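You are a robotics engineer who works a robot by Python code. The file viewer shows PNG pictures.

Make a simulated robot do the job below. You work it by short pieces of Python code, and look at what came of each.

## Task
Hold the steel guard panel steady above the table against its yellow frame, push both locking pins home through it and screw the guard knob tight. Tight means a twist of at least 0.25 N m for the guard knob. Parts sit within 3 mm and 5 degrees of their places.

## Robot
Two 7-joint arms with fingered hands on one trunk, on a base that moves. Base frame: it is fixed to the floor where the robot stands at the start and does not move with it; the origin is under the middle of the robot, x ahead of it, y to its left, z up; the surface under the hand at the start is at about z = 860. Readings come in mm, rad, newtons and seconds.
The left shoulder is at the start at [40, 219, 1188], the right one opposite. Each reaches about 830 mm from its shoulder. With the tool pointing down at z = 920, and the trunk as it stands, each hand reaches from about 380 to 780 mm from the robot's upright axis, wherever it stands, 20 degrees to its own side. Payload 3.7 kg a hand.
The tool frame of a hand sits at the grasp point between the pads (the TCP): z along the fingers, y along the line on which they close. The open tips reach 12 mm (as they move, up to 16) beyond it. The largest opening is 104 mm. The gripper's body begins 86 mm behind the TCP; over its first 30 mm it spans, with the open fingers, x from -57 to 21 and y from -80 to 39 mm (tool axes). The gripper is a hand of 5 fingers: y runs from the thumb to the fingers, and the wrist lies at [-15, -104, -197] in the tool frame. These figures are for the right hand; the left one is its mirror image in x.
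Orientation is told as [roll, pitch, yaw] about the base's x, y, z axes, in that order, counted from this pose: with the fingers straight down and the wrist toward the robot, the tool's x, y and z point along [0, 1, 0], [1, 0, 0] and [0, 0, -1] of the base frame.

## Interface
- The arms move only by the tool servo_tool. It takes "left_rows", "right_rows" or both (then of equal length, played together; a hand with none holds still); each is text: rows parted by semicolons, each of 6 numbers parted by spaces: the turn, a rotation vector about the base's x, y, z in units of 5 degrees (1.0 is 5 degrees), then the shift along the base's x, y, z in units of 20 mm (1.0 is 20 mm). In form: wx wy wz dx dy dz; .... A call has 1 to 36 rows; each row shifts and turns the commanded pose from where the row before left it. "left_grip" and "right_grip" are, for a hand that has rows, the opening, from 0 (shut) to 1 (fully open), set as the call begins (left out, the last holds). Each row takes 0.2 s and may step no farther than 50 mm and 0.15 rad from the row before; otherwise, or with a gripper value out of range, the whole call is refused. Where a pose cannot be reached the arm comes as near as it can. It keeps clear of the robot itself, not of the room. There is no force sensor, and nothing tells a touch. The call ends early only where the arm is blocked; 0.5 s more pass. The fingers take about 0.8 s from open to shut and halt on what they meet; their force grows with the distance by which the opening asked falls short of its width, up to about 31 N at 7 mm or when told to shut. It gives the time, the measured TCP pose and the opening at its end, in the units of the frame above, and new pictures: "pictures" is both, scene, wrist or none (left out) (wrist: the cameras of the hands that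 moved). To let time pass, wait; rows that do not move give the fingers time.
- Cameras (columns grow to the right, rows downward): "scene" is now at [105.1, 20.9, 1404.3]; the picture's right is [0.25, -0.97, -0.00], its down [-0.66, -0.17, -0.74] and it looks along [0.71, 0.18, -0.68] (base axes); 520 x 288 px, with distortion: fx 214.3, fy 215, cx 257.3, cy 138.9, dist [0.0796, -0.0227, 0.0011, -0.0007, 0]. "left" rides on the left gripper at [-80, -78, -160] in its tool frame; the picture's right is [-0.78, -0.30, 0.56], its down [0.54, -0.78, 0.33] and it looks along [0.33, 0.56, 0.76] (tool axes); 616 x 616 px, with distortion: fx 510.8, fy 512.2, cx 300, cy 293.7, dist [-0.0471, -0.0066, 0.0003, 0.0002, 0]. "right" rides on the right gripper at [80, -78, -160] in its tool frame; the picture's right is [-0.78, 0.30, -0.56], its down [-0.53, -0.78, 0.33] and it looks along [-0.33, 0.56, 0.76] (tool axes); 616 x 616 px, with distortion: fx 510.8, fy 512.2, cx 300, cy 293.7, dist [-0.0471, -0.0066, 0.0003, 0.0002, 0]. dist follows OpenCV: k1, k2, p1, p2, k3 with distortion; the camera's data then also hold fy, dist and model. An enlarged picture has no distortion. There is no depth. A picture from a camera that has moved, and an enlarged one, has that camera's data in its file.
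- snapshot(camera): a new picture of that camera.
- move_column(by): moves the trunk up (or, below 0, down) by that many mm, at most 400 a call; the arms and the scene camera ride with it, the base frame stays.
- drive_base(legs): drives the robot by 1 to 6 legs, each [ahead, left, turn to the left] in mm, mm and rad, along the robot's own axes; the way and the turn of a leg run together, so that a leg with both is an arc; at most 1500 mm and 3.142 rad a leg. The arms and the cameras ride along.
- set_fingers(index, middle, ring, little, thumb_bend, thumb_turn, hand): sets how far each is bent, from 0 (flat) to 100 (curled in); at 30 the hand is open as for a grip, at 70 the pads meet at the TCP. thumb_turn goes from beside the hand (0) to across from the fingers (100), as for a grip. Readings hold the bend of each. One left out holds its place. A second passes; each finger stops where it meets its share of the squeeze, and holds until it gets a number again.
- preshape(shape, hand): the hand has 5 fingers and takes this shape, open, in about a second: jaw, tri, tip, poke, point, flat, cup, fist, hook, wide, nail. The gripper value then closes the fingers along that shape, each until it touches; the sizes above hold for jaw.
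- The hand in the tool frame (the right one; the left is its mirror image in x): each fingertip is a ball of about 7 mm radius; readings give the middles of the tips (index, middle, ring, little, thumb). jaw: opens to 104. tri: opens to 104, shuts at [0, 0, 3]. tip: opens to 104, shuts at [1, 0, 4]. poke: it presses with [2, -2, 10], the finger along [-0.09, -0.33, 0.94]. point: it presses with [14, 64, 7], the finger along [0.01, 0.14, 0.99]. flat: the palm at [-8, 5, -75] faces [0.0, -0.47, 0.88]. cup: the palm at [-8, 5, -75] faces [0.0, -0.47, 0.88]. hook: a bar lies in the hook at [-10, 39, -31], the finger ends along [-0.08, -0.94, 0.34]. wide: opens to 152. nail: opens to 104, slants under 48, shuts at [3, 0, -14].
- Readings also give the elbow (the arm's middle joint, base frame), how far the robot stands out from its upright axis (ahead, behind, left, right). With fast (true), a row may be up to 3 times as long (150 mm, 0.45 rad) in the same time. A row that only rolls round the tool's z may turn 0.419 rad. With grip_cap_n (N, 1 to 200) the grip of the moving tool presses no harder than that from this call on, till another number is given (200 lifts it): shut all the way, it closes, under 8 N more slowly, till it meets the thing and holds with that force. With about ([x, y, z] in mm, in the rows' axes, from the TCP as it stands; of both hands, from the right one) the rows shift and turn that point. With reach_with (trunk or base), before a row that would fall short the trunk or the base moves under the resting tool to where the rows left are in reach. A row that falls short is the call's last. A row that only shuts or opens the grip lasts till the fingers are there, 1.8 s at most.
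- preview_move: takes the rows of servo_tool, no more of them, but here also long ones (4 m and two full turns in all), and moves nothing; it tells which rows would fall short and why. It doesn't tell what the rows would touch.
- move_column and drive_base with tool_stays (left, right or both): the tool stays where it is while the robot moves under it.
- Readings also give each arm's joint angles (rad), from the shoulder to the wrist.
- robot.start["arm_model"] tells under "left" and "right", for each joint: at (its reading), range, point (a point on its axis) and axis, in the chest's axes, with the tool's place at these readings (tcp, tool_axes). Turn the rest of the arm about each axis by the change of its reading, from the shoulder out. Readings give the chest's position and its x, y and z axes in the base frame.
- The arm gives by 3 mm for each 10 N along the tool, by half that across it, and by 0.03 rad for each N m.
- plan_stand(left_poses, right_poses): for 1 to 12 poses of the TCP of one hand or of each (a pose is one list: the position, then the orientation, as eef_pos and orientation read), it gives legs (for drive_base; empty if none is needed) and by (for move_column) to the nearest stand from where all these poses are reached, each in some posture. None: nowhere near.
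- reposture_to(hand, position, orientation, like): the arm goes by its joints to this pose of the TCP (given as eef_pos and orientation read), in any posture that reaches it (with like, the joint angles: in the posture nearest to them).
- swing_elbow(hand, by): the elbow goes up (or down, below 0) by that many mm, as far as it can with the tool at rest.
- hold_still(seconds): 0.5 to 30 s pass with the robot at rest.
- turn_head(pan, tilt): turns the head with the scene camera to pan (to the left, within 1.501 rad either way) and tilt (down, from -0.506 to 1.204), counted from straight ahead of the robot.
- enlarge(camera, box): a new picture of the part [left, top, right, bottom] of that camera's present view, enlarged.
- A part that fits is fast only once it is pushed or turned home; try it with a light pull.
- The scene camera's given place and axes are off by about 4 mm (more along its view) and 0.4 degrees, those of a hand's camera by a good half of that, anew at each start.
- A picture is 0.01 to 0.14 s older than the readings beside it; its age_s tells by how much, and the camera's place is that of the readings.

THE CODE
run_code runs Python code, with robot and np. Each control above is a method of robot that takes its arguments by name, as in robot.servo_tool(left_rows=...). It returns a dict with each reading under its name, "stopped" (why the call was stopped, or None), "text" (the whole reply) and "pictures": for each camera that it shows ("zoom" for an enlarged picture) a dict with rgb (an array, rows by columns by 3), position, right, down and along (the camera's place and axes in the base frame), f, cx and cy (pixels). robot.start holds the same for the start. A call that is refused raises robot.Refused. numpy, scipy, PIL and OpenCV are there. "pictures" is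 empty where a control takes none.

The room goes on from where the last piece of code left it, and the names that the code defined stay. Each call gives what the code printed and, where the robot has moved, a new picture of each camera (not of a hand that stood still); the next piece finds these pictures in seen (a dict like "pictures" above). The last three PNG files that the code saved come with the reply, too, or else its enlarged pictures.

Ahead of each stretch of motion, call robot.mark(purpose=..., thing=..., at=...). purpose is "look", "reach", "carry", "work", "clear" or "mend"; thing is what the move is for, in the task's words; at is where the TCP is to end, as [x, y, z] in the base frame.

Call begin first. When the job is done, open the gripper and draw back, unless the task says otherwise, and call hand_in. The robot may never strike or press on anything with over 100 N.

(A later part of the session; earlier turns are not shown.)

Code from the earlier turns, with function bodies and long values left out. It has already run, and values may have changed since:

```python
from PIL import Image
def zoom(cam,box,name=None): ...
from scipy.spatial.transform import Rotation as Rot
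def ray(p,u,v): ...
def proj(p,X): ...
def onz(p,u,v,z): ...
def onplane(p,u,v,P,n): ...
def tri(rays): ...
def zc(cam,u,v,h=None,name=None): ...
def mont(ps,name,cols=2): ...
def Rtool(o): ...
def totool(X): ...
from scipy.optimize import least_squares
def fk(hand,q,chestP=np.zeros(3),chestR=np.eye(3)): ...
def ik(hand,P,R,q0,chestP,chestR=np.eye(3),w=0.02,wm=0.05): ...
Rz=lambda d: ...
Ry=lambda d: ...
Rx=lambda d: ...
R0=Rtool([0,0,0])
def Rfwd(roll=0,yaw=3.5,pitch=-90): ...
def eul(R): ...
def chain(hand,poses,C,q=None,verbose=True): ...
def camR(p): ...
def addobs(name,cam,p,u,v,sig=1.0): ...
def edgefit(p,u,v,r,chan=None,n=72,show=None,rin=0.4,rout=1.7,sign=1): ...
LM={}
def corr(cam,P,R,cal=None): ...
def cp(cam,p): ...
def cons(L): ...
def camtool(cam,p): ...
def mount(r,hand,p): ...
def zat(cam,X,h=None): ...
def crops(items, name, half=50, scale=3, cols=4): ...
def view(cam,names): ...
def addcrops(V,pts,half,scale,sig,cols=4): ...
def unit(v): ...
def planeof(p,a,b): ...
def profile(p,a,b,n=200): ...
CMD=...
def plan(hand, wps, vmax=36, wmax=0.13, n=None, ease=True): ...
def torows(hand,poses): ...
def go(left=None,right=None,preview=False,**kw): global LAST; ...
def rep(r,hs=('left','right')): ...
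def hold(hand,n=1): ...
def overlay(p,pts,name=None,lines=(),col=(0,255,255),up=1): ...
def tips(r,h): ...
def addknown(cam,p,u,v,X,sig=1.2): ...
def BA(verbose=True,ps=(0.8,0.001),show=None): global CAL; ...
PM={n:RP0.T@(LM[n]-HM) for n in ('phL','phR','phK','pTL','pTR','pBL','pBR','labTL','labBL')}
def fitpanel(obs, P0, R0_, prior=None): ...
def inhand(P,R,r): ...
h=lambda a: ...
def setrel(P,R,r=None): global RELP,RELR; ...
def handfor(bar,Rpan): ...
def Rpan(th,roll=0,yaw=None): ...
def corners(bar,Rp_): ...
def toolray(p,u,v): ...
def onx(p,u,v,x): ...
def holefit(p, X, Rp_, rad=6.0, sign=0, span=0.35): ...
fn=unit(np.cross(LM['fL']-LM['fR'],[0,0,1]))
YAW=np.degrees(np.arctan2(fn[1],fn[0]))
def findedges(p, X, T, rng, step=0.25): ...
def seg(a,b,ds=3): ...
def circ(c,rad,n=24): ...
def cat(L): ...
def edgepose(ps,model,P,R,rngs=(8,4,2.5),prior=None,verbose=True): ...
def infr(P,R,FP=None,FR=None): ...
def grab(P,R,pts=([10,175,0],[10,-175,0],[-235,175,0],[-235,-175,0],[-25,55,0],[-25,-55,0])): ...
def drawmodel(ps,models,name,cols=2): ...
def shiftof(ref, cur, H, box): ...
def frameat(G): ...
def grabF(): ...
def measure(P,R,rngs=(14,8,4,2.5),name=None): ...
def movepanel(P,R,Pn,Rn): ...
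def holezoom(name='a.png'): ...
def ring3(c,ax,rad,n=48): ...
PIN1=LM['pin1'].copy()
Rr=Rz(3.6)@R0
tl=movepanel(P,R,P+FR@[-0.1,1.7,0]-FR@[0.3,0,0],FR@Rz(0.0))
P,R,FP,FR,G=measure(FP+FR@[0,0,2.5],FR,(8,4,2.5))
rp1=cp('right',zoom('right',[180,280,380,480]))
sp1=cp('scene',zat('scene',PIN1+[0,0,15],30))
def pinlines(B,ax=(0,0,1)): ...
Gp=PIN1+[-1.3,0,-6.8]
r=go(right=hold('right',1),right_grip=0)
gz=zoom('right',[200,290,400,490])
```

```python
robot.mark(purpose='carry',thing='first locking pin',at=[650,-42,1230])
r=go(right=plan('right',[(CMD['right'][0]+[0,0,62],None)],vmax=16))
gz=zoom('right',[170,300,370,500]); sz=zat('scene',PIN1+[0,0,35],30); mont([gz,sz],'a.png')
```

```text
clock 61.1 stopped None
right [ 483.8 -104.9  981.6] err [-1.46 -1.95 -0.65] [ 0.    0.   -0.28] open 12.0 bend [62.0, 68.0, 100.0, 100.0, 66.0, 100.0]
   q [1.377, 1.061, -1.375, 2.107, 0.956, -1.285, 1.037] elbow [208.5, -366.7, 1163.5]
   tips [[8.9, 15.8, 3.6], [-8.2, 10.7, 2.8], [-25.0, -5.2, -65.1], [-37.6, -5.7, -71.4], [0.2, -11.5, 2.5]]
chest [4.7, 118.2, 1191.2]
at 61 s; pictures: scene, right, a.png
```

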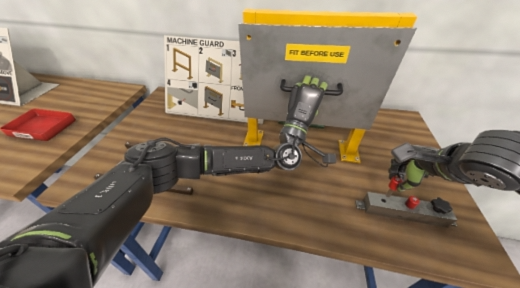

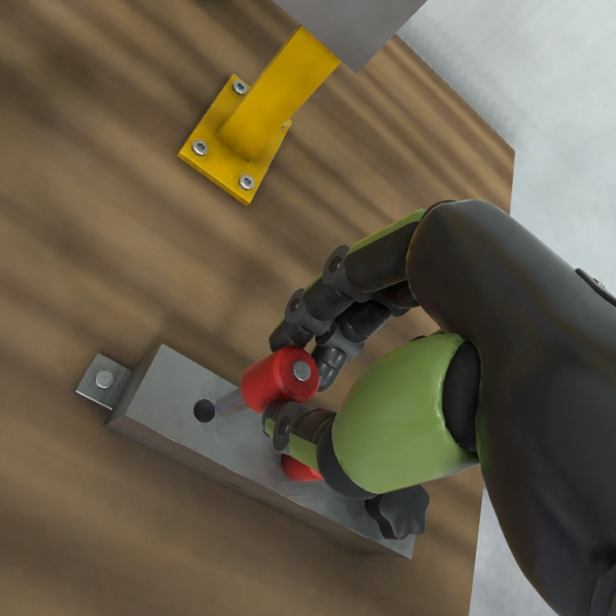

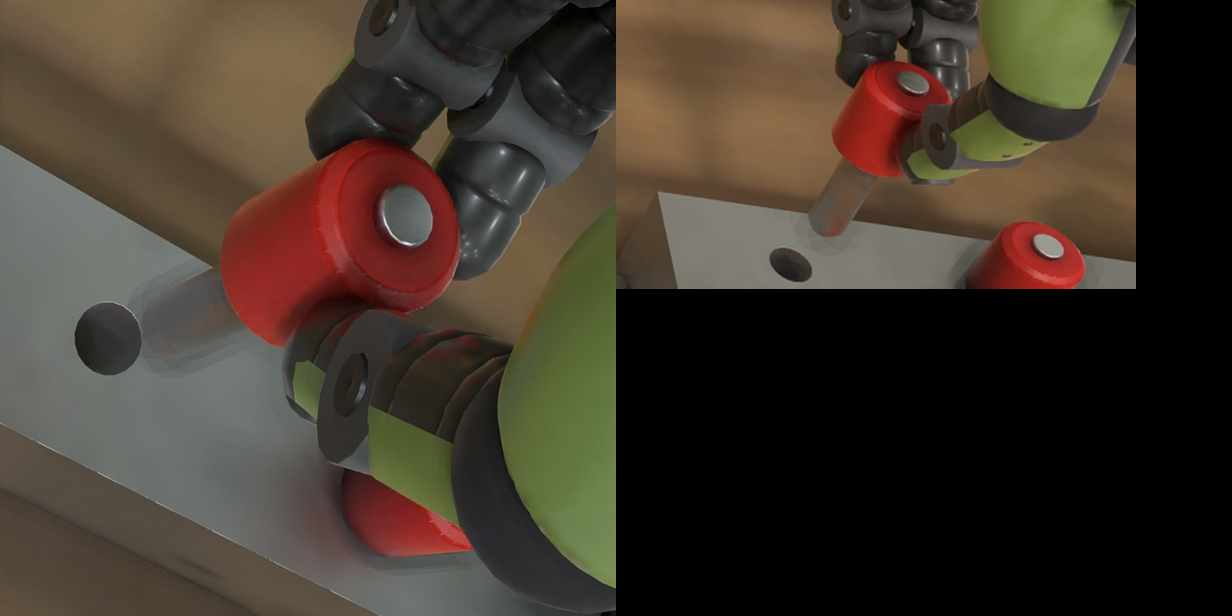

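```python
def cylsil(p,B,ax,prof):
    # outline points of a body of revolution; prof: list of ('side',s0,s1,rad) or ('rim',s,rad,which); s measured from B toward the tip (along ax)
    C=np.array(p['position']); Xs=[];Ts=[]
    for it in prof:
        if it[0]=='side':
            _,s0,s1,rad=it; v=C-B; v=v-ax*(v@ax); d=np.linalg.norm(v); a=v/d; b=np.cross(ax,a); c=rad/d
            for sg in (1,-1):
                o=rad*(a*c+sg*b*np.sqrt(1-c*c)); ss=np.arange(s0,s1,1.0); Xs.append(B+o+np.outer(ss,ax)); Ts.append(np.tile(ax,(len(ss),1)))
        else:
            _,s,rad,wh=it; v=C-B; v=v-ax*(v@ax); a=unit(v); b=np.cross(ax,a)
            t={'all':np.linspace(0,2*np.pi,24,endpoint=False),'near':np.linspace(-1.35,1.35,20),'far':np.pi+np.linspace(-1.35,1.35,20)}[wh]
            Xs.append(B+ax*s+rad*(np.outer(np.cos(t),a)+np.outer(np.sin(t),b))); Ts.append(-np.outer(np.sin(t),a)+np.outer(np.cos(t),b))
    return np.concatenate(Xs),np.concatenate(Ts)
def fitcyl(ps,B,ax,prof,rngs=(10,6,3),free=True):
    # each camera after the first gets a small picture shift of its own (pose noise)
    sh=np.zeros((len(ps),2))
    for rng in rngs:
        D=[]
        for p,s_ in zip(ps,sh):
            q=dict(p);q['cx']=p['cx']+s_[0];q['cy']=p['cy']+s_[1]
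            X,T=cylsil(q,B,ax,prof); sc=p['f']/np.linalg.norm(B-p['position'])/5
            e=findedges(q,X,T,max(2.5,rng*sc)); D.append((p,sc,np.array([a[0] for a in e]),np.array([a[1] for a in e]),np.array([a[2] for a in e])))
        a=unit(np.cross(ax,[0.3,0.5,0.8])); b=np.cross(ax,a)
        def f(x):
            B1=B+x[:3]; ax1=unit(ax+a*x[3]+b*x[4]); r=[]
            for i,(p,sc,k,uv,n) in enumerate(D):
                s_=x[5+2*i:7+2*i]; X,_=cylsil(p,B1,ax1,prof); r.append(((proj(p,X[k])+s_*sc*5-uv)*n).sum(1)/sc); r.append(s_*(30 if i==0 else 0.5))
            return np.concatenate(r)
        s=least_squares(f,np.r_[np.zeros(5),np.concatenate([s_/(d[1]*5) for s_,d in zip(sh,D)])],x_scale=[1,1,1,.02,.02]+[1]*(2*len(ps)),loss='cauchy',f_scale=rng/5)
        B=B+s.x[:3]; ax=unit(ax+a*s.x[3]+b*s.x[4]); sh=np.array([s.x[5+2*i:7+2*i]*d[1]*5 for i,d in enumerate(D)])
    print('n',len(s.fun),'median',np.median(abs(s.fun)).round(2),'shift px',sh.round(1).tolist())
    qs=[]
    for p,s_ in zip(ps,sh): q=dict(p);q['cx']=p['cx']+s_[0];q['cy']=p['cy']+s_[1]; qs.append(q)
    return B,ax,qs
def drawcyl(ps,B,ax,prof,name,extra=()):
    ims=[]
    for p in ps:
        im=p['rgb'].copy(); X,_=cylsil(p,B,ax,prof)
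        for XX,col in [(X,(0,255,255))]+[(e,(0,255,0)) for e in extra]:
            for u,v in proj(p,XX):
                u,v=int(round(u)),int(round(v))
                if 0<=u<im.shape[1] and 0<=v<im.shape[0]: im[v,u]=col
        ims.append(im)
    mont(ims,name)
g_,s_=cp('right',gz),cp('scene',sz)
B,e=tri([ray(g_,408,214),ray(s_,912-616,82)]); T,e2=tri([ray(g_,172,332),ray(s_,829-616,220)]); print(B,e,T,e2,np.linalg.norm(T-B))
PROF=[('rim',0,3.7,'all'),('side',4.5,26,11),('rim',3.6,11,'far'),('rim',26.5,11,'near'),('side',36,60,5)]
B,ax,qs=fitcyl([g_,s_],B,unit(T-B),PROF); print(B,ax)
Rt=Rtool(r['right_orientation']);Pt=np.array(r['right_eef_pos']); print('in tool',Rt.T@(B-Pt),Rt.T@ax)
drawcyl(qs,B,ax,PROF,'a.png',[ring3(B+ax*63,ax,5),ring3(B+ax*66,ax,3)])
```

```text
[ 492.93 -106.17  982.22] [0.6982480444325562, 0.6982480444325931] [ 484.82 -104.36  925.7 ] [0.5865720947372851, 0.5865720947373113] 57.122138599881815
n 284 median 0.58 shift px [[0.0, 0.0], [-5.0, 5.0]]
[ 488.62 -103.45  989.06] [-0.06 -0.   -1.  ]
in tool [ 1.17  4.9  -7.46] [ 0.   -0.06  1.  ]
at 61 s; pictures: a.png
```

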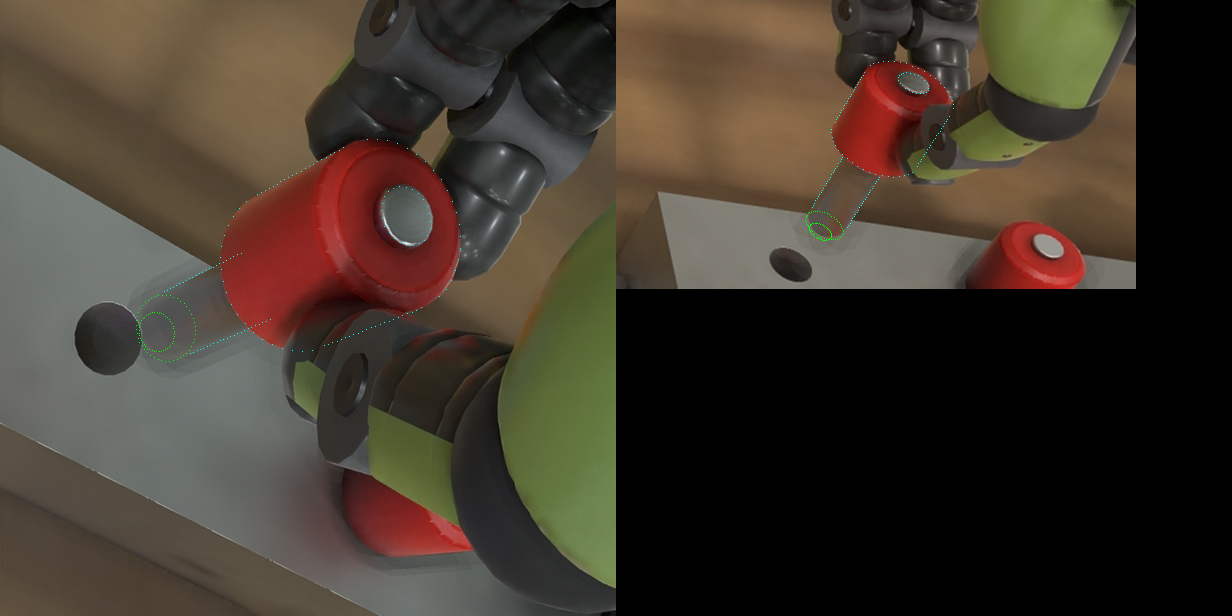

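```python
PLEN=64.5
def setpin(B,ax):
    global PB,PA
    Pt,Rt=CMD['right']; PB=Rt.T@(B-Pt); PA=Rt.T@ax
setpin(B,ax)
def alignR(R,a,b):
    v=np.cross(a,b); s=np.linalg.norm(v); return (Rot.from_rotvec(v/s*np.arctan2(s,a@b)).as_matrix() if s>1e-9 else np.eye(3))@R
def handforpin(tip,roll=None,R=None,L=None):
    R=Rfwd(roll,YAW) if R is None else R; R=alignR(R,R@PA,fn); return np.array(tip)-R@(PB+PA*(L or PLEN)),R
pre=handforpin(LM['fR']-fn*27,-15); print(pre[0])
from scipy.spatial.transform import Slerp
def mixR(Ra,Rb,s): return Slerp([0,1],Rot.from_matrix([Ra,Rb]))(s).as_matrix()
pl=plan('right',[([515,-78,1125],mixR(CMD['right'][1],pre[1],0.55)),pre],vmax=32,wmax=0.12)
go(right=pl,preview=True)
r=go(right=pl)
```

```text
[ 589.19  -46.21 1226.72]
16 rows; every row is in reach
right fingertips at the last pose, as now bent (base frame): [[592.0, -34.0, 1240.0], [592.0, -53.0, 1240.0], [527.0, -77.0, 1224.0], [522.0, -90.0, 1226.0], [593.0, -50.0, 1215.0]]
clock 65.1 stopped None
right [ 591.3  -45.1 1225.8] err [ 2.11  1.11 -0.92] [ 0.09  0.25 -0.01] open 11.5 bend [63.0, 68.0, 100.0, 100.0, 66.0, 100.0]
   q [1.182, 0.929, -1.314, 1.995, -1.087, -0.939, 1.792] elbow [228.7, -341.1, 1111.4]
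   tips [[7.8, 16.2, 4.1], [-10.1, 10.5, 3.5], [-25.5, -5.2, -66.3], [-37.6, -5.7, -71.4], [0.7, -13.2, 3.0]]
chest [5.0, 117.6, 1184.4]
at 65 s; pictures: scene, right
```

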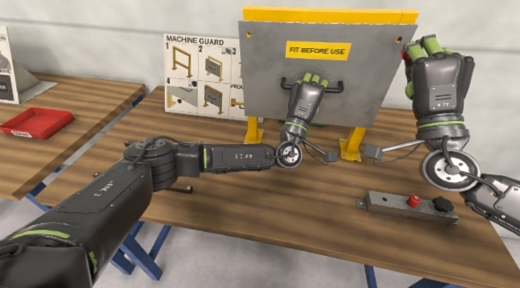

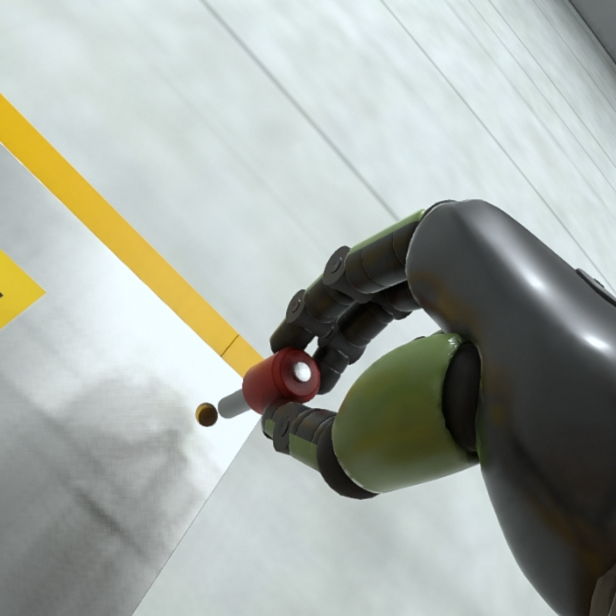

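```python
P,R,FP,FR,G=measure(FP+FR@[0,0,2.5],FR,(10,6,4,2.5)); inhand(P,R,r)
gz=zoom('right',[180,320,330,470]); sz=zat('scene',LM['fR']-fn*35,30); zl=zat('scene',LM['fL'],15); hz=zc('right',206,414,30)
mont([gz,hz,sz,zl],'a.png')
```

```text
edges 566 median res 0.24
frame shift [-0.27  0.28  0.  ] 0.988 [-0.01  0.15  0.  ] 0.995
rot about (up,left,out) [0.   0.01 0.62]
  phL off (up,left,out) [-3.85  2.19  2.68]
  phR off (up,left,out) [-0.16  2.21  2.66]
  phK off (up,left,out) [-1.99 -0.19  2.72]
  corners out [2.67 2.65 2.74 2.72]
panel origin [ 659.91  131.45 1227.57] rot vs table pose (xyz deg) [ 89.73 -87.1  -86.1 ]
bar centre in tool [ 11.3    6.51 -51.36] rot in tool (about bar x, y, z) [-2.21  9.79 -9.  ]
at 65 s; pictures: a.png
```

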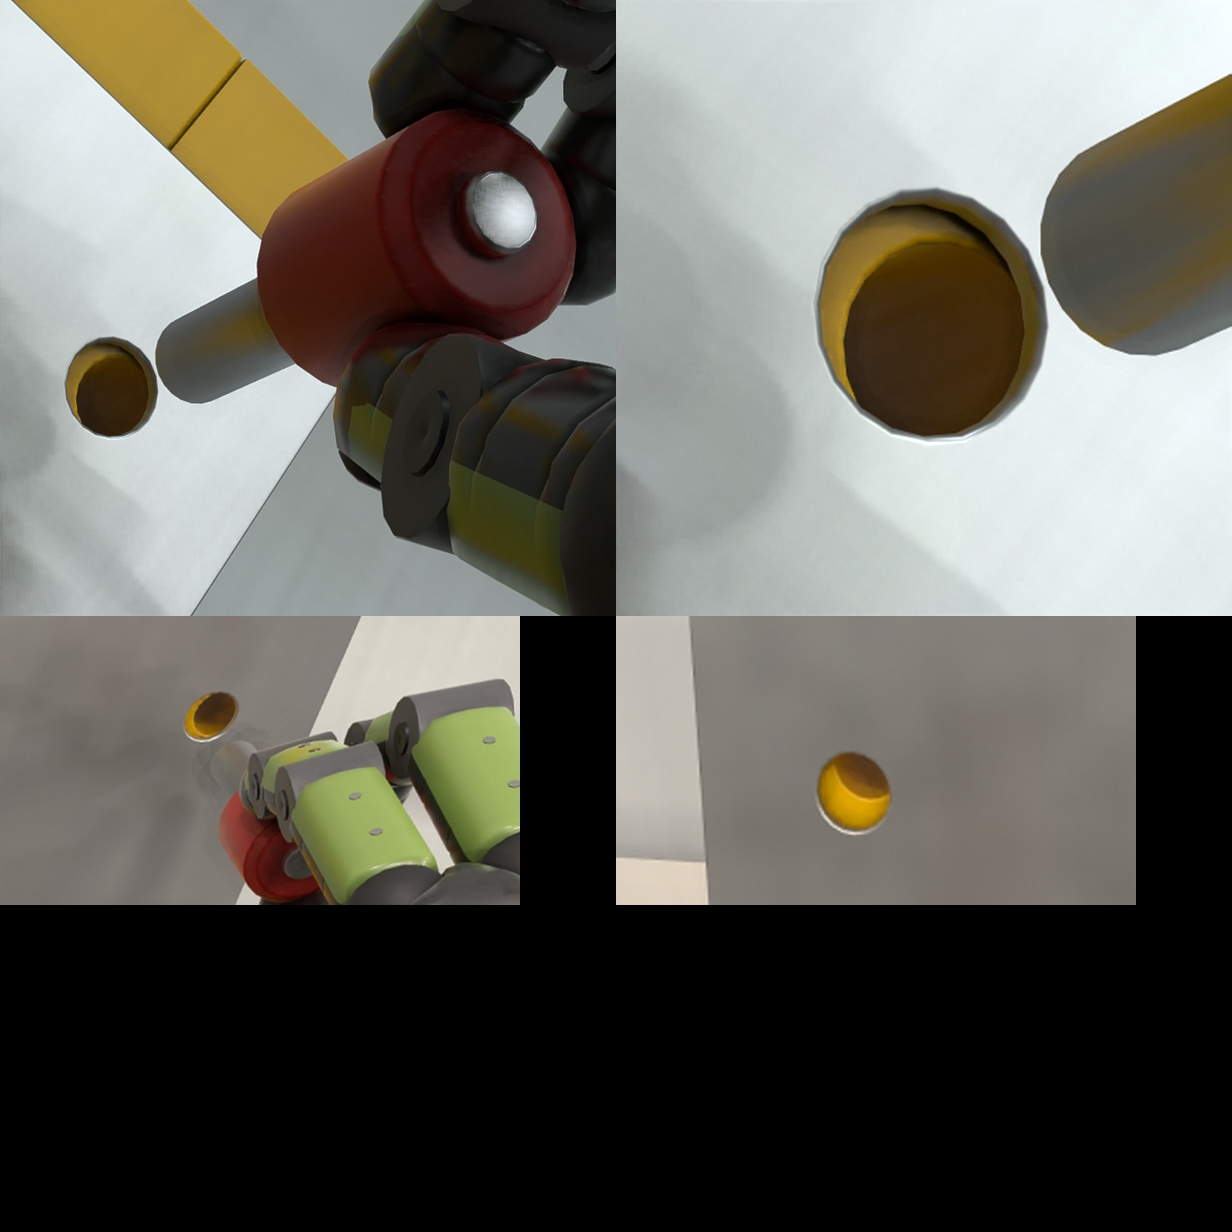

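```python
def register(p,X,Rp_,rad=6.2,guess=None):
    # shift the principal point so that the hole X falls on its seen rim
    q=dict(p)
    if guess is not None:
        d=np.array(guess)-proj(q,X)[0]; q['cx']+=d[0];q['cy']+=d[1]
    sc=p['f']/np.linalg.norm(X-p['position']); Xm,Tm=circ([0,0,0],1,48)
    for rng in (1.0,0.5,0.35):
        e=findedges(q,X+(Xm*rad)@Rp_.T,Tm@Rp_.T,max(2.5,rng*sc)); k=np.array([a[0] for a in e]);uv=np.array([a[1] for a in e]);n=np.array([a[2] for a in e])
        s=least_squares(lambda x:((proj(q,X+(Xm[k]*(rad+x[2]))@Rp_.T)+x[:2]-uv)*n).sum(1),np.zeros(3),loss='cauchy',f_scale=0.1*sc)
        q['cx']+=s.x[0];q['cy']+=s.x[1]; rad+=s.x[2]
    print('reg shift mm',((q['cx']-p['cx'])/sc).round(2),((q['cy']-p['cy'])/sc).round(2),'rad',round(rad,2),'n',len(k))
    return q
def fitpin(ps,B,ax,prof,rngs=(8,4,2.5),masks=None,axw=0):
    ax0=ax.copy()
    for rng in rngs:
        D=[]
        for i,p in enumerate(ps):
            X,T=cylsil(p,B,ax,prof); sc=p['f']/np.linalg.norm(B-p['position'])/5
            e=findedges(p,X,T,max(2.5,rng*sc))
            if masks and masks[i]: e=[a for a in e if masks[i](*a[1])]
            D.append((p,sc,np.array([a[0] for a in e]),np.array([a[1] for a in e]),np.array([a[2] for a in e])))
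        a=unit(np.cross(ax,[0.3,0.5,0.8])); b=np.cross(ax,a)
        def f(x):
            B1=B+x[:3]; ax1=unit(ax+a*x[3]+b*x[4])
            return np.concatenate([((proj(p,cylsil(p,B1,ax1,prof)[0][k])-uv)*n).sum(1)/sc for p,sc,k,uv,n in D]+[(ax1-ax0)*axw])
        s=least_squares(f,np.zeros(5),x_scale=[1,1,1,.02,.02],loss='cauchy',f_scale=rng/5)
        B=B+s.x[:3]; ax=unit(ax+a*s.x[3]+b*s.x[4])
    print('n',[len(d[2]) for d in D],'median',np.median(abs(s.fun)).round(2))
    return B,ax
HP=P+R@PM['phR']
g_=register(cp('right',gz),HP,R,guess=(111,387)); s_=register(cp('scene',sz),HP,R,guess=(211,100))
PROF=[('rim',0,3.7,'all'),('side',4.5,26,11),('rim',3.6,11,'far'),('rim',26.5,11,'near'),('side',36,60,5),('rim',61,5,'near')]
B0=CMD['right'][0]+CMD['right'][1]@PB; ax0=CMD['right'][1]@PA
B1,ax1=fitpin([g_],B0,ax0,PROF,rngs=(14,8,4,2.5))
def pinrep(B,ax,H,L=None):
    T=B+ax*(L or PLEN); print('tip rel hole (up,left,out)',FR.T@(T-H),'axis lean (up,left) deg',np.degrees(FR.T@ax)[:2])
pinrep(B0,ax0,HP);pinrep(B1,ax1,HP)
mS=lambda u,v: u<243 or (v>205 and u<275) or v>265 or (v<135 and u<255)
B2,ax2=fitpin([g_,s_],B1,ax1,PROF,masks=[None,mS]); pinrep(B2,ax2,HP)
drawcyl([g_,s_],B2,ax2,PROF,'a.png',[ring3(HP,fn,6.2)])
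```

```text
reg shift mm 2.36 -0.99 rad 6.14 n 48
reg shift mm 0.24 -0.18 rad 5.87 n 48
n [105] median 0.56
tip rel hole (up,left,out) [ 0.08 -2.76 24.34] axis lean (up,left) deg [-0.  0.]
tip rel hole (up,left,out) [-13.48   5.2   45.64] axis lean (up,left) deg [ 3.82 -1.24]
n [116, 31] median 0.98
tip rel hole (up,left,out) [-13.05   4.96  44.02] axis lean (up,left) deg [ 3.03 -1.06]
at 65 s; pictures: a.png
```

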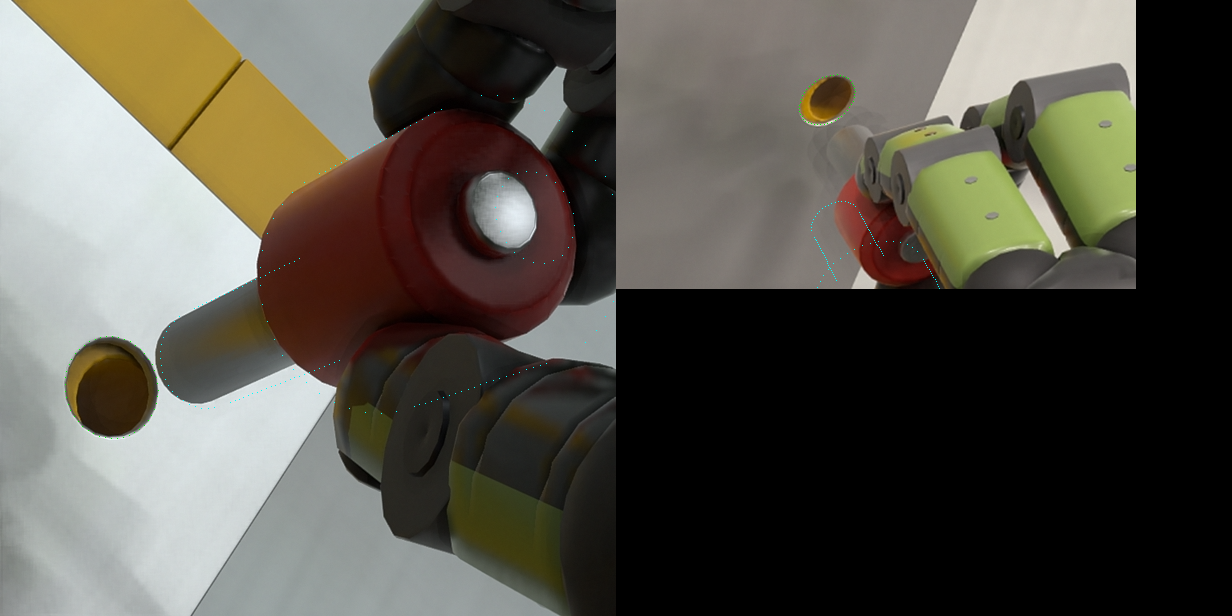

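```python
def trans_reg(p0,q,X):
    # turn the principal-point shift of q into a shift of the camera's position
    d=np.linalg.norm(X-p0['position']); dz=(X-p0['position'])@p0['along']; p=dict(p0)
    p['position']=p0['position']-p0['right']*(q['cx']-p0['cx'])/p0['f']*dz-p0['down']*(q['cy']-p0['cy'])/p0['f']*dz; return p
def reg(cam,z,X,Rp_,guess=None,rad=6.1):
    p0=cp(cam,z); return trans_reg(p0,register(p0,X,Rp_,rad,guess),X)
CB=camR(qs[0]).T@(B-qs[0]['position']); CA=camR(qs[0]).T@ax
g_=reg('right',gz,HP,R,(111,387)); s_=reg('scene',sz,HP,R,(211,100))
B0=g_['position']+camR(g_)@CB; ax0=camR(g_)@CA; pinrep(B0,ax0,HP)
B1,ax1=fitpin([g_],B0,ax0,PROF,rngs=(4,3,2));pinrep(B1,ax1,HP)
B2,ax2=fitpin([g_,s_],B1,ax1,PROF,rngs=(5,3,2),masks=[None,mS]); pinrep(B2,ax2,HP)
drawcyl([g_,s_],B2,ax2,PROF,'a.png',[ring3(HP,fn,6.1)])
```

```text
reg shift mm 2.36 -0.99 rad 6.14 n 48
reg shift mm 0.22 -0.17 rad 5.86 n 48
tip rel hole (up,left,out) [-2.95  1.44 21.75] axis lean (up,left) deg [-0.14 -0.13]
n [153] median 0.11
tip rel hole (up,left,out) [-2.53  0.01 21.13] axis lean (up,left) deg [-0.07 -0.84]
n [151, 76] median 0.25
tip rel hole (up,left,out) [-2.65  0.1  21.72] axis lean (up,left) deg [ 0.32 -0.96]
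at 65 s; pictures: a.png
```

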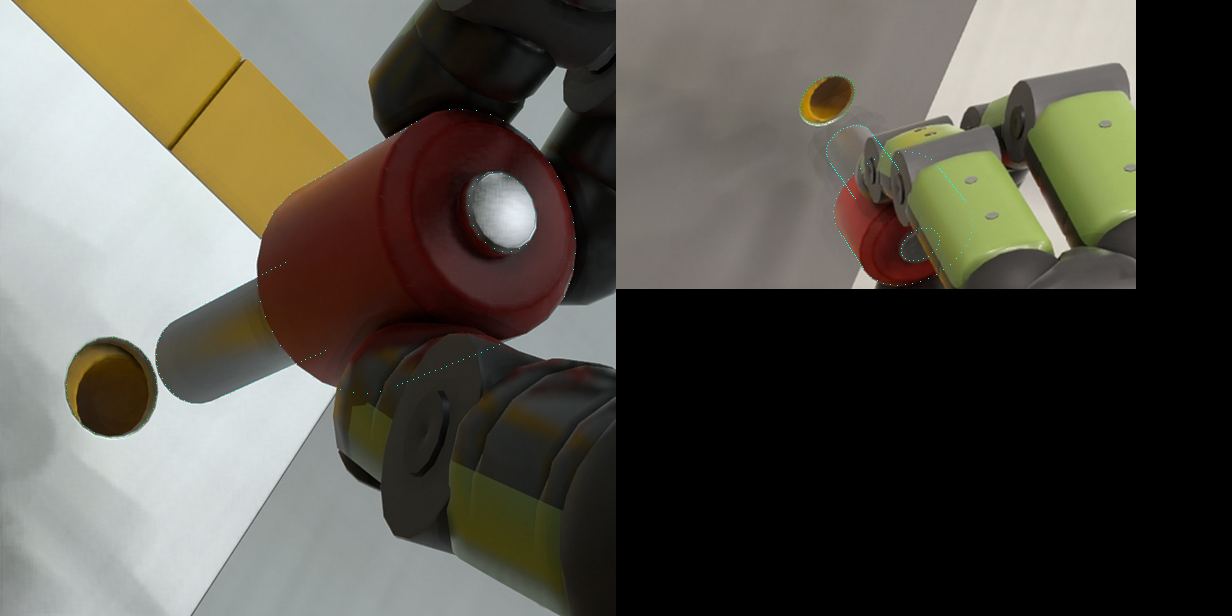

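```python
def movepin(B,ax,Tn,axn=None,L=None):
    Ph,Rh=CMD['right']; D=alignR(np.eye(3),ax,fn if axn is None else axn); T=B+ax*(L or PLEN); return Tn+D@(Ph-T),D@Rh
CB=camR(g_).T@(B2-g_['position']); CA=camR(g_).T@ax2
robot.mark(purpose='work',thing='first locking pin',at=[650,-42,1230])
Pn=FP+FR@[0.2,0.2,2.7]
tl=movepanel(P,R,Pn,FR)
tr=movepin(B2,unit(ax1+ax2),Pn+FR@(PM['phR']+[0,0,5]))
r=go(left=plan('left',[tl],n=3),right=plan('right',[tr],n=4))
P,R,FP,FR,G=measure(FP+FR@[0,0,2.5],FR,(8,4,2.5)); inhand(P,R,r)
gz=zoom('right',[180,320,330,470]); sz=zat('scene',LM['fR']-fn*25,30); zl=zat('scene',LM['fL'],15)
mont([gz,sz,zl],'a.png',2)
```

```text
clock 67.1 stopped None
left [ 664.8  111.3 1110.8] err [-2.96 -0.4   1.99] [-0.16  0.51 -0.35] open 61.3 bend [90.0, 94.0, 89.0, 80.0, 5.0, 94.0]
   q [1.166, 0.307, -1.532, 1.424, -1.124, -1.143, 1.909] elbow [323.8, 414.8, 1068.6]
   tips [[-1.8, -8.5, -40.4], [10.7, -6.2, -49.6], [25.8, -4.4, -45.7], [34.1, -14.3, -23.0], [-10.3, -77.1, -5.9]]
right [ 607.6  -47.7 1228.6] err [ 1.52  0.56 -1.48] [0.24 0.43 0.08] open 11.5 bend [63.0, 68.0, 100.0, 100.0, 66.0, 100.0]
   q [1.189, 0.913, -1.306, 1.93, -1.114, -0.895, 1.854] elbow [235.7, -338.1, 1116.1]
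   tips [[7.8, 16.2, 4.1], [-10.1, 10.5, 3.5], [-25.5, -5.2, -66.3], [-37.6, -5.7, -71.4], [-1.1, -13.2, 3.3]]
chest [5.6, 118.7, 1189.4]
edges 538 median res 0.23
frame shift [-0.23  0.21  0.  ] 0.989 [0.08 0.01 0.  ] 0.997
rot about (up,left,out) [0.03 0.03 0.28]
  phL off (up,left,out) [-0.47  0.35  2.8 ]
  phR off (up,left,out) [1.21 0.36 2.61]
  phK off (up,left,out) [ 0.37 -0.73  2.81]
  corners out [2.8  2.59 2.93 2.72]
panel origin [ 659.99  129.5  1230.02] rot vs table pose (xyz deg) [ 89.52 -86.77 -85.86]
bar centre in tool [ 10.76   5.29 -49.38] rot in tool (about bar x, y, z) [-2.15  9.65 -8.91]
at 67 s; pictures: scene, right, a.png
```

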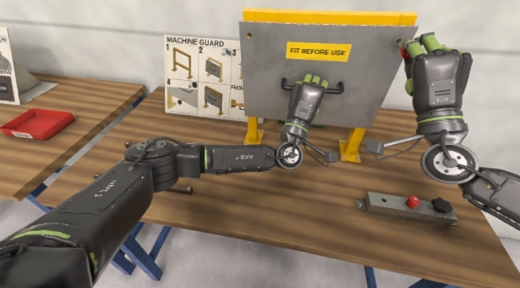

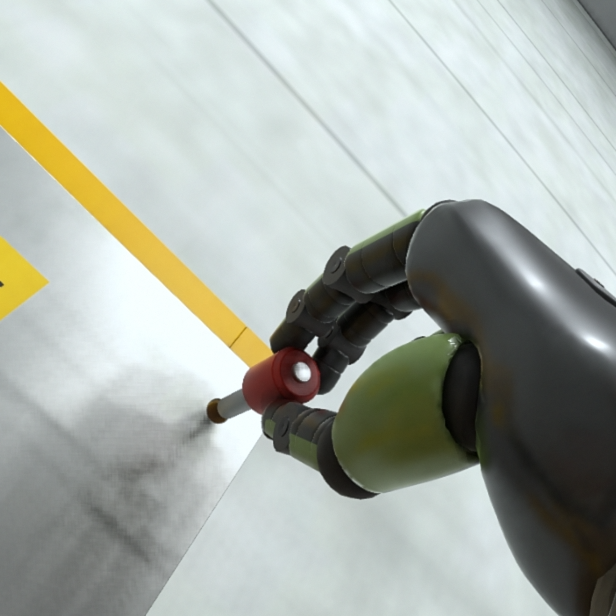

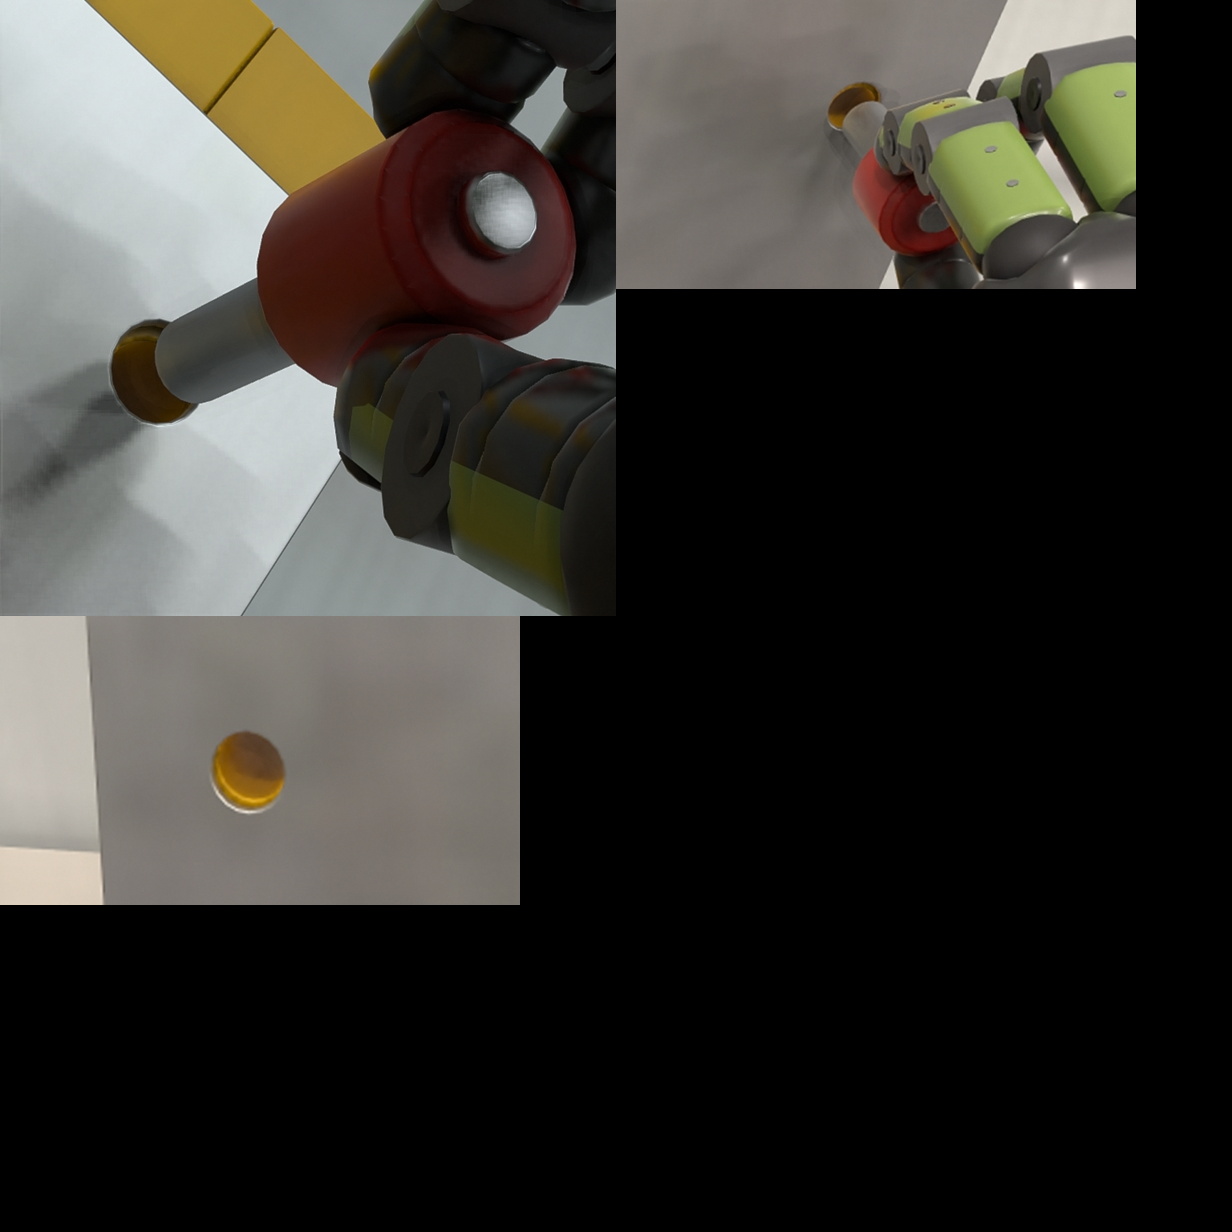

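```python
def register(p,X,Rp_,rad=6.2,guess=None,mask=None,fixrad=False):
    q=dict(p)
    if guess is not None:
        d=np.array(guess)-proj(q,X)[0]; q['cx']+=d[0];q['cy']+=d[1]
    sc=p['f']/np.linalg.norm(X-p['position']); Xm,Tm=circ([0,0,0],1,64)
    for rng in (0.8,0.5,0.35):
        e=findedges(q,X+(Xm*rad)@Rp_.T,Tm@Rp_.T,max(2.5,rng*sc))
        if mask: e=[a for a in e if mask(*a[1])]
        k=np.array([a[0] for a in e]);uv=np.array([a[1] for a in e]);n=np.array([a[2] for a in e])
        s=least_squares(lambda x:np.r_[((proj(q,X+(Xm[k]*(rad+x[2]))@Rp_.T)+x[:2]-uv)*n).sum(1),x[2]*(100 if fixrad else 0)],np.zeros(3),loss='cauchy',f_scale=0.1*sc)
        q['cx']+=s.x[0];q['cy']+=s.x[1]; rad+=s.x[2]
    print('reg shift mm',((q['cx']-p['cx'])/sc).round(2),((q['cy']-p['cy'])/sc).round(2),'rad',round(rad,2),'n',len(k))
    return q
def reg(cam,z,X,Rp_,guess=None,rad=6.1,mask=None,fixrad=False):
    p0=cp(cam,z); return trans_reg(p0,register(p0,X,Rp_,rad,guess,mask,fixrad),X)
HP=P+R@PM['phR']
g_=reg('right',gz,HP,R,(158,372),6.14,lambda u,v:u<165 or v>408,True); s_=reg('scene',sz,HP,R,(237,106),5.86,lambda u,v:v<98 or u<222,True)
B0=g_['position']+camR(g_)@CB; ax0=camR(g_)@CA; pinrep(B0,ax0,HP)
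B1,ax1=fitpin([g_],B0,ax0,PROF,rngs=(3,2));pinrep(B1,ax1,HP)
mS=lambda u,v: u<258 or (v>175 and u<300) or v>240
B2,ax2=fitpin([g_,s_],B1,ax1,PROF,rngs=(4,3,2),masks=[None,mS]); pinrep(B2,ax2,HP)
HF=FP+FR@PM['phR']
drawcyl([g_,s_],B2,ax2,PROF,'a.png',[ring3(HP,fn,6.1)])
```

```text
reg shift mm 2.63 -1.42 rad 6.06 n 42
reg shift mm 0.23 -0.16 rad 5.86 n 42
tip rel hole (up,left,out) [-0.01 -0.61  4.96] axis lean (up,left) deg [ 0.08 -0.04]
n [146] median 0.11
tip rel hole (up,left,out) [ 0.14 -0.64  4.24] axis lean (up,left) deg [-0.35  0.2 ]
n [148, 63] median 0.28
tip rel hole (up,left,out) [-0.33 -0.43  5.24] axis lean (up,left) deg [-0.1   0.12]
at 67 s; pictures: a.png
```

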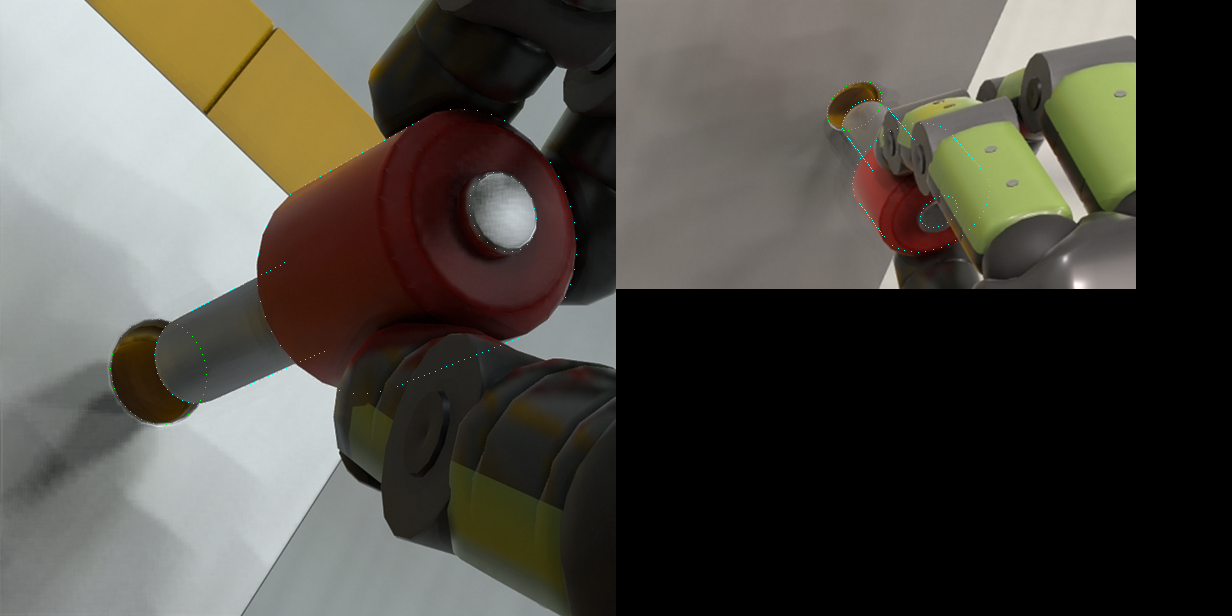

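```python
Ph,Rh=CMD['right']; Pa=Ph+FR@[-0.45,0.4,0]
r=go(right=[(Pa+fn*d,Rh) for d in (1.5,4,6.5,9,12,15,19)])
gz=zoom('right',[180,320,330,470]); sz=zat('scene',LM['fR']-fn*20,30)
mont([gz,sz],'a.png',2)
```

```text
clock 68.9 stopped None
right [ 625.4  -49.3 1228.7] err [ 0.38 -2.64 -0.93] [0.24 0.43 0.08] open 11.3 bend [64.0, 69.0, 100.0, 100.0, 66.0, 100.0]
   q [1.196, 0.873, -1.297, 1.854, -1.136, -0.866, 1.888] elbow [245.6, -328.8, 1112.8]
   tips [[8.8, 15.4, 4.4], [-10.1, 10.5, 3.5], [-25.5, -5.2, -66.3], [-37.6, -5.7, -71.4], [-1.1, -13.2, 3.3]]
chest [5.3, 118.5, 1189.4]
at 69 s; pictures: scene, right, a.png
```

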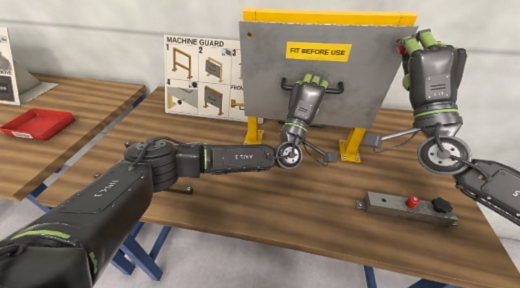

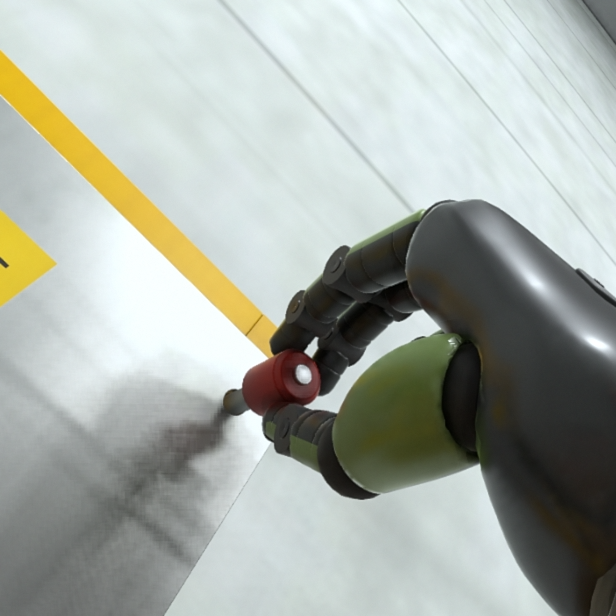

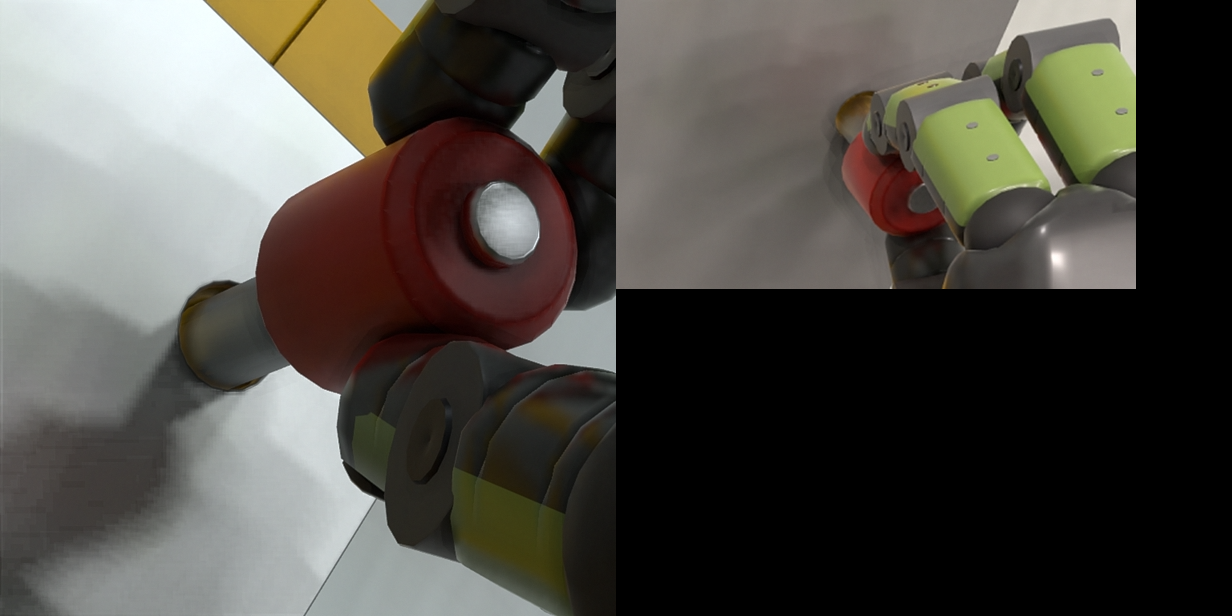

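```python
g_=reg('right',gz,HP,R,(229,336),6.1,lambda u,v:u<235 or v>382,True)
B0=g_['position']+camR(g_)@CB; ax0=camR(g_)@CA; pinrep(B0,ax0,HP)
PROF2=[('rim',0,3.7,'all'),('side',4.5,26,11),('rim',3.6,11,'far'),('rim',26.5,11,'near'),('side',37,47,5)]
B1,ax1=fitpin([g_],B0,ax0,PROF2,rngs=(7,4,3,2));pinrep(B1,ax1,HP)
s_=reg('scene',sz,HP,R,(244,114),5.86,lambda u,v:(v<104 and u<256) or u<226,True)
mS=lambda u,v: u<250 or (v>165 and u<295) or v>222
B2,ax2=fitpin([g_,s_],B1,ax1,PROF2,rngs=(4,3,2),masks=[None,mS]); pinrep(B2,ax2,HP); print('head', FR.T@(B2-HP))
drawcyl([g_,s_],B2,ax2,PROF2,'a.png',[ring3(HP,fn,6.1)])
```

```text
reg shift mm 1.92 -1.69 rad 6.11 n 40
tip rel hole (up,left,out) [ -0.16  -0.78 -12.17] axis lean (up,left) deg [ 0.08 -0.15]
n [103] median 0.2
tip rel hole (up,left,out) [ -1.21   0.5  -13.1 ] axis lean (up,left) deg [-1.39  2.12]
reg shift mm 0.27 -0.25 rad 5.86 n 28
n [102, 48] median 0.33
tip rel hole (up,left,out) [ -1.13   0.42 -12.13] axis lean (up,left) deg [-0.48  1.69]
head [-0.59 -1.48 52.34]
at 69 s; pictures: a.png
```

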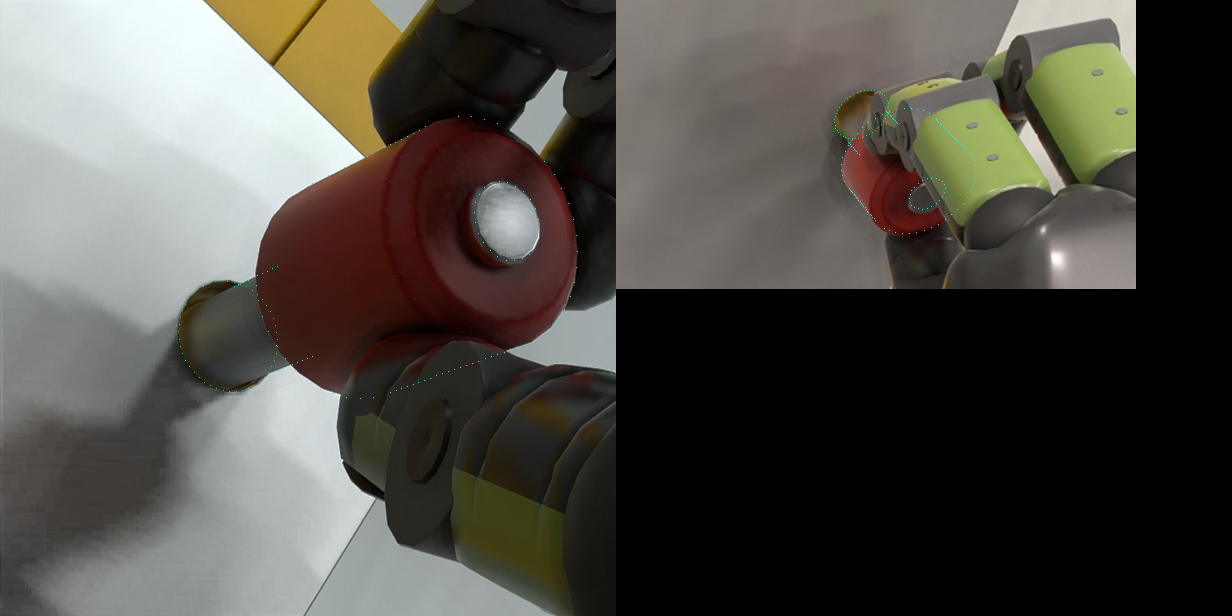

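```python
Ph,Rh=CMD['right']; Pa=Ph+FR@[-0.2,1.2,0]
r=go(right=[(Pa+fn*d,Rh) for d in (2,6,10,14,18,21,24,26,27.5)])
gz=zoom('right',[180,320,330,470]); sz=zat('scene',LM['fR']-fn*20,30)
mont([gz,sz],'a.png',2)
```

```text
clock 71.1 stopped None
right [ 639.1  -45.4 1226.7] err [-13.28  -1.67  -2.73] [ 0.26 -0.    0.6 ] open 9.2 bend [60.0, 73.0, 100.0, 100.0, 67.0, 100.0]
   q [1.194, 0.82, -1.292, 1.756, -1.194, -0.834, 1.951] elbow [258.4, -318.3, 1110.6]
   tips [[9.8, 18.4, 4.9], [-12.0, 1.0, -1.2], [-25.5, -5.2, -66.3], [-37.6, -5.7, -71.4], [-5.2, -6.7, -0.6]]
chest [-1.5, 115.9, 1190.1]
at 71 s; pictures: scene, right, a.png
```

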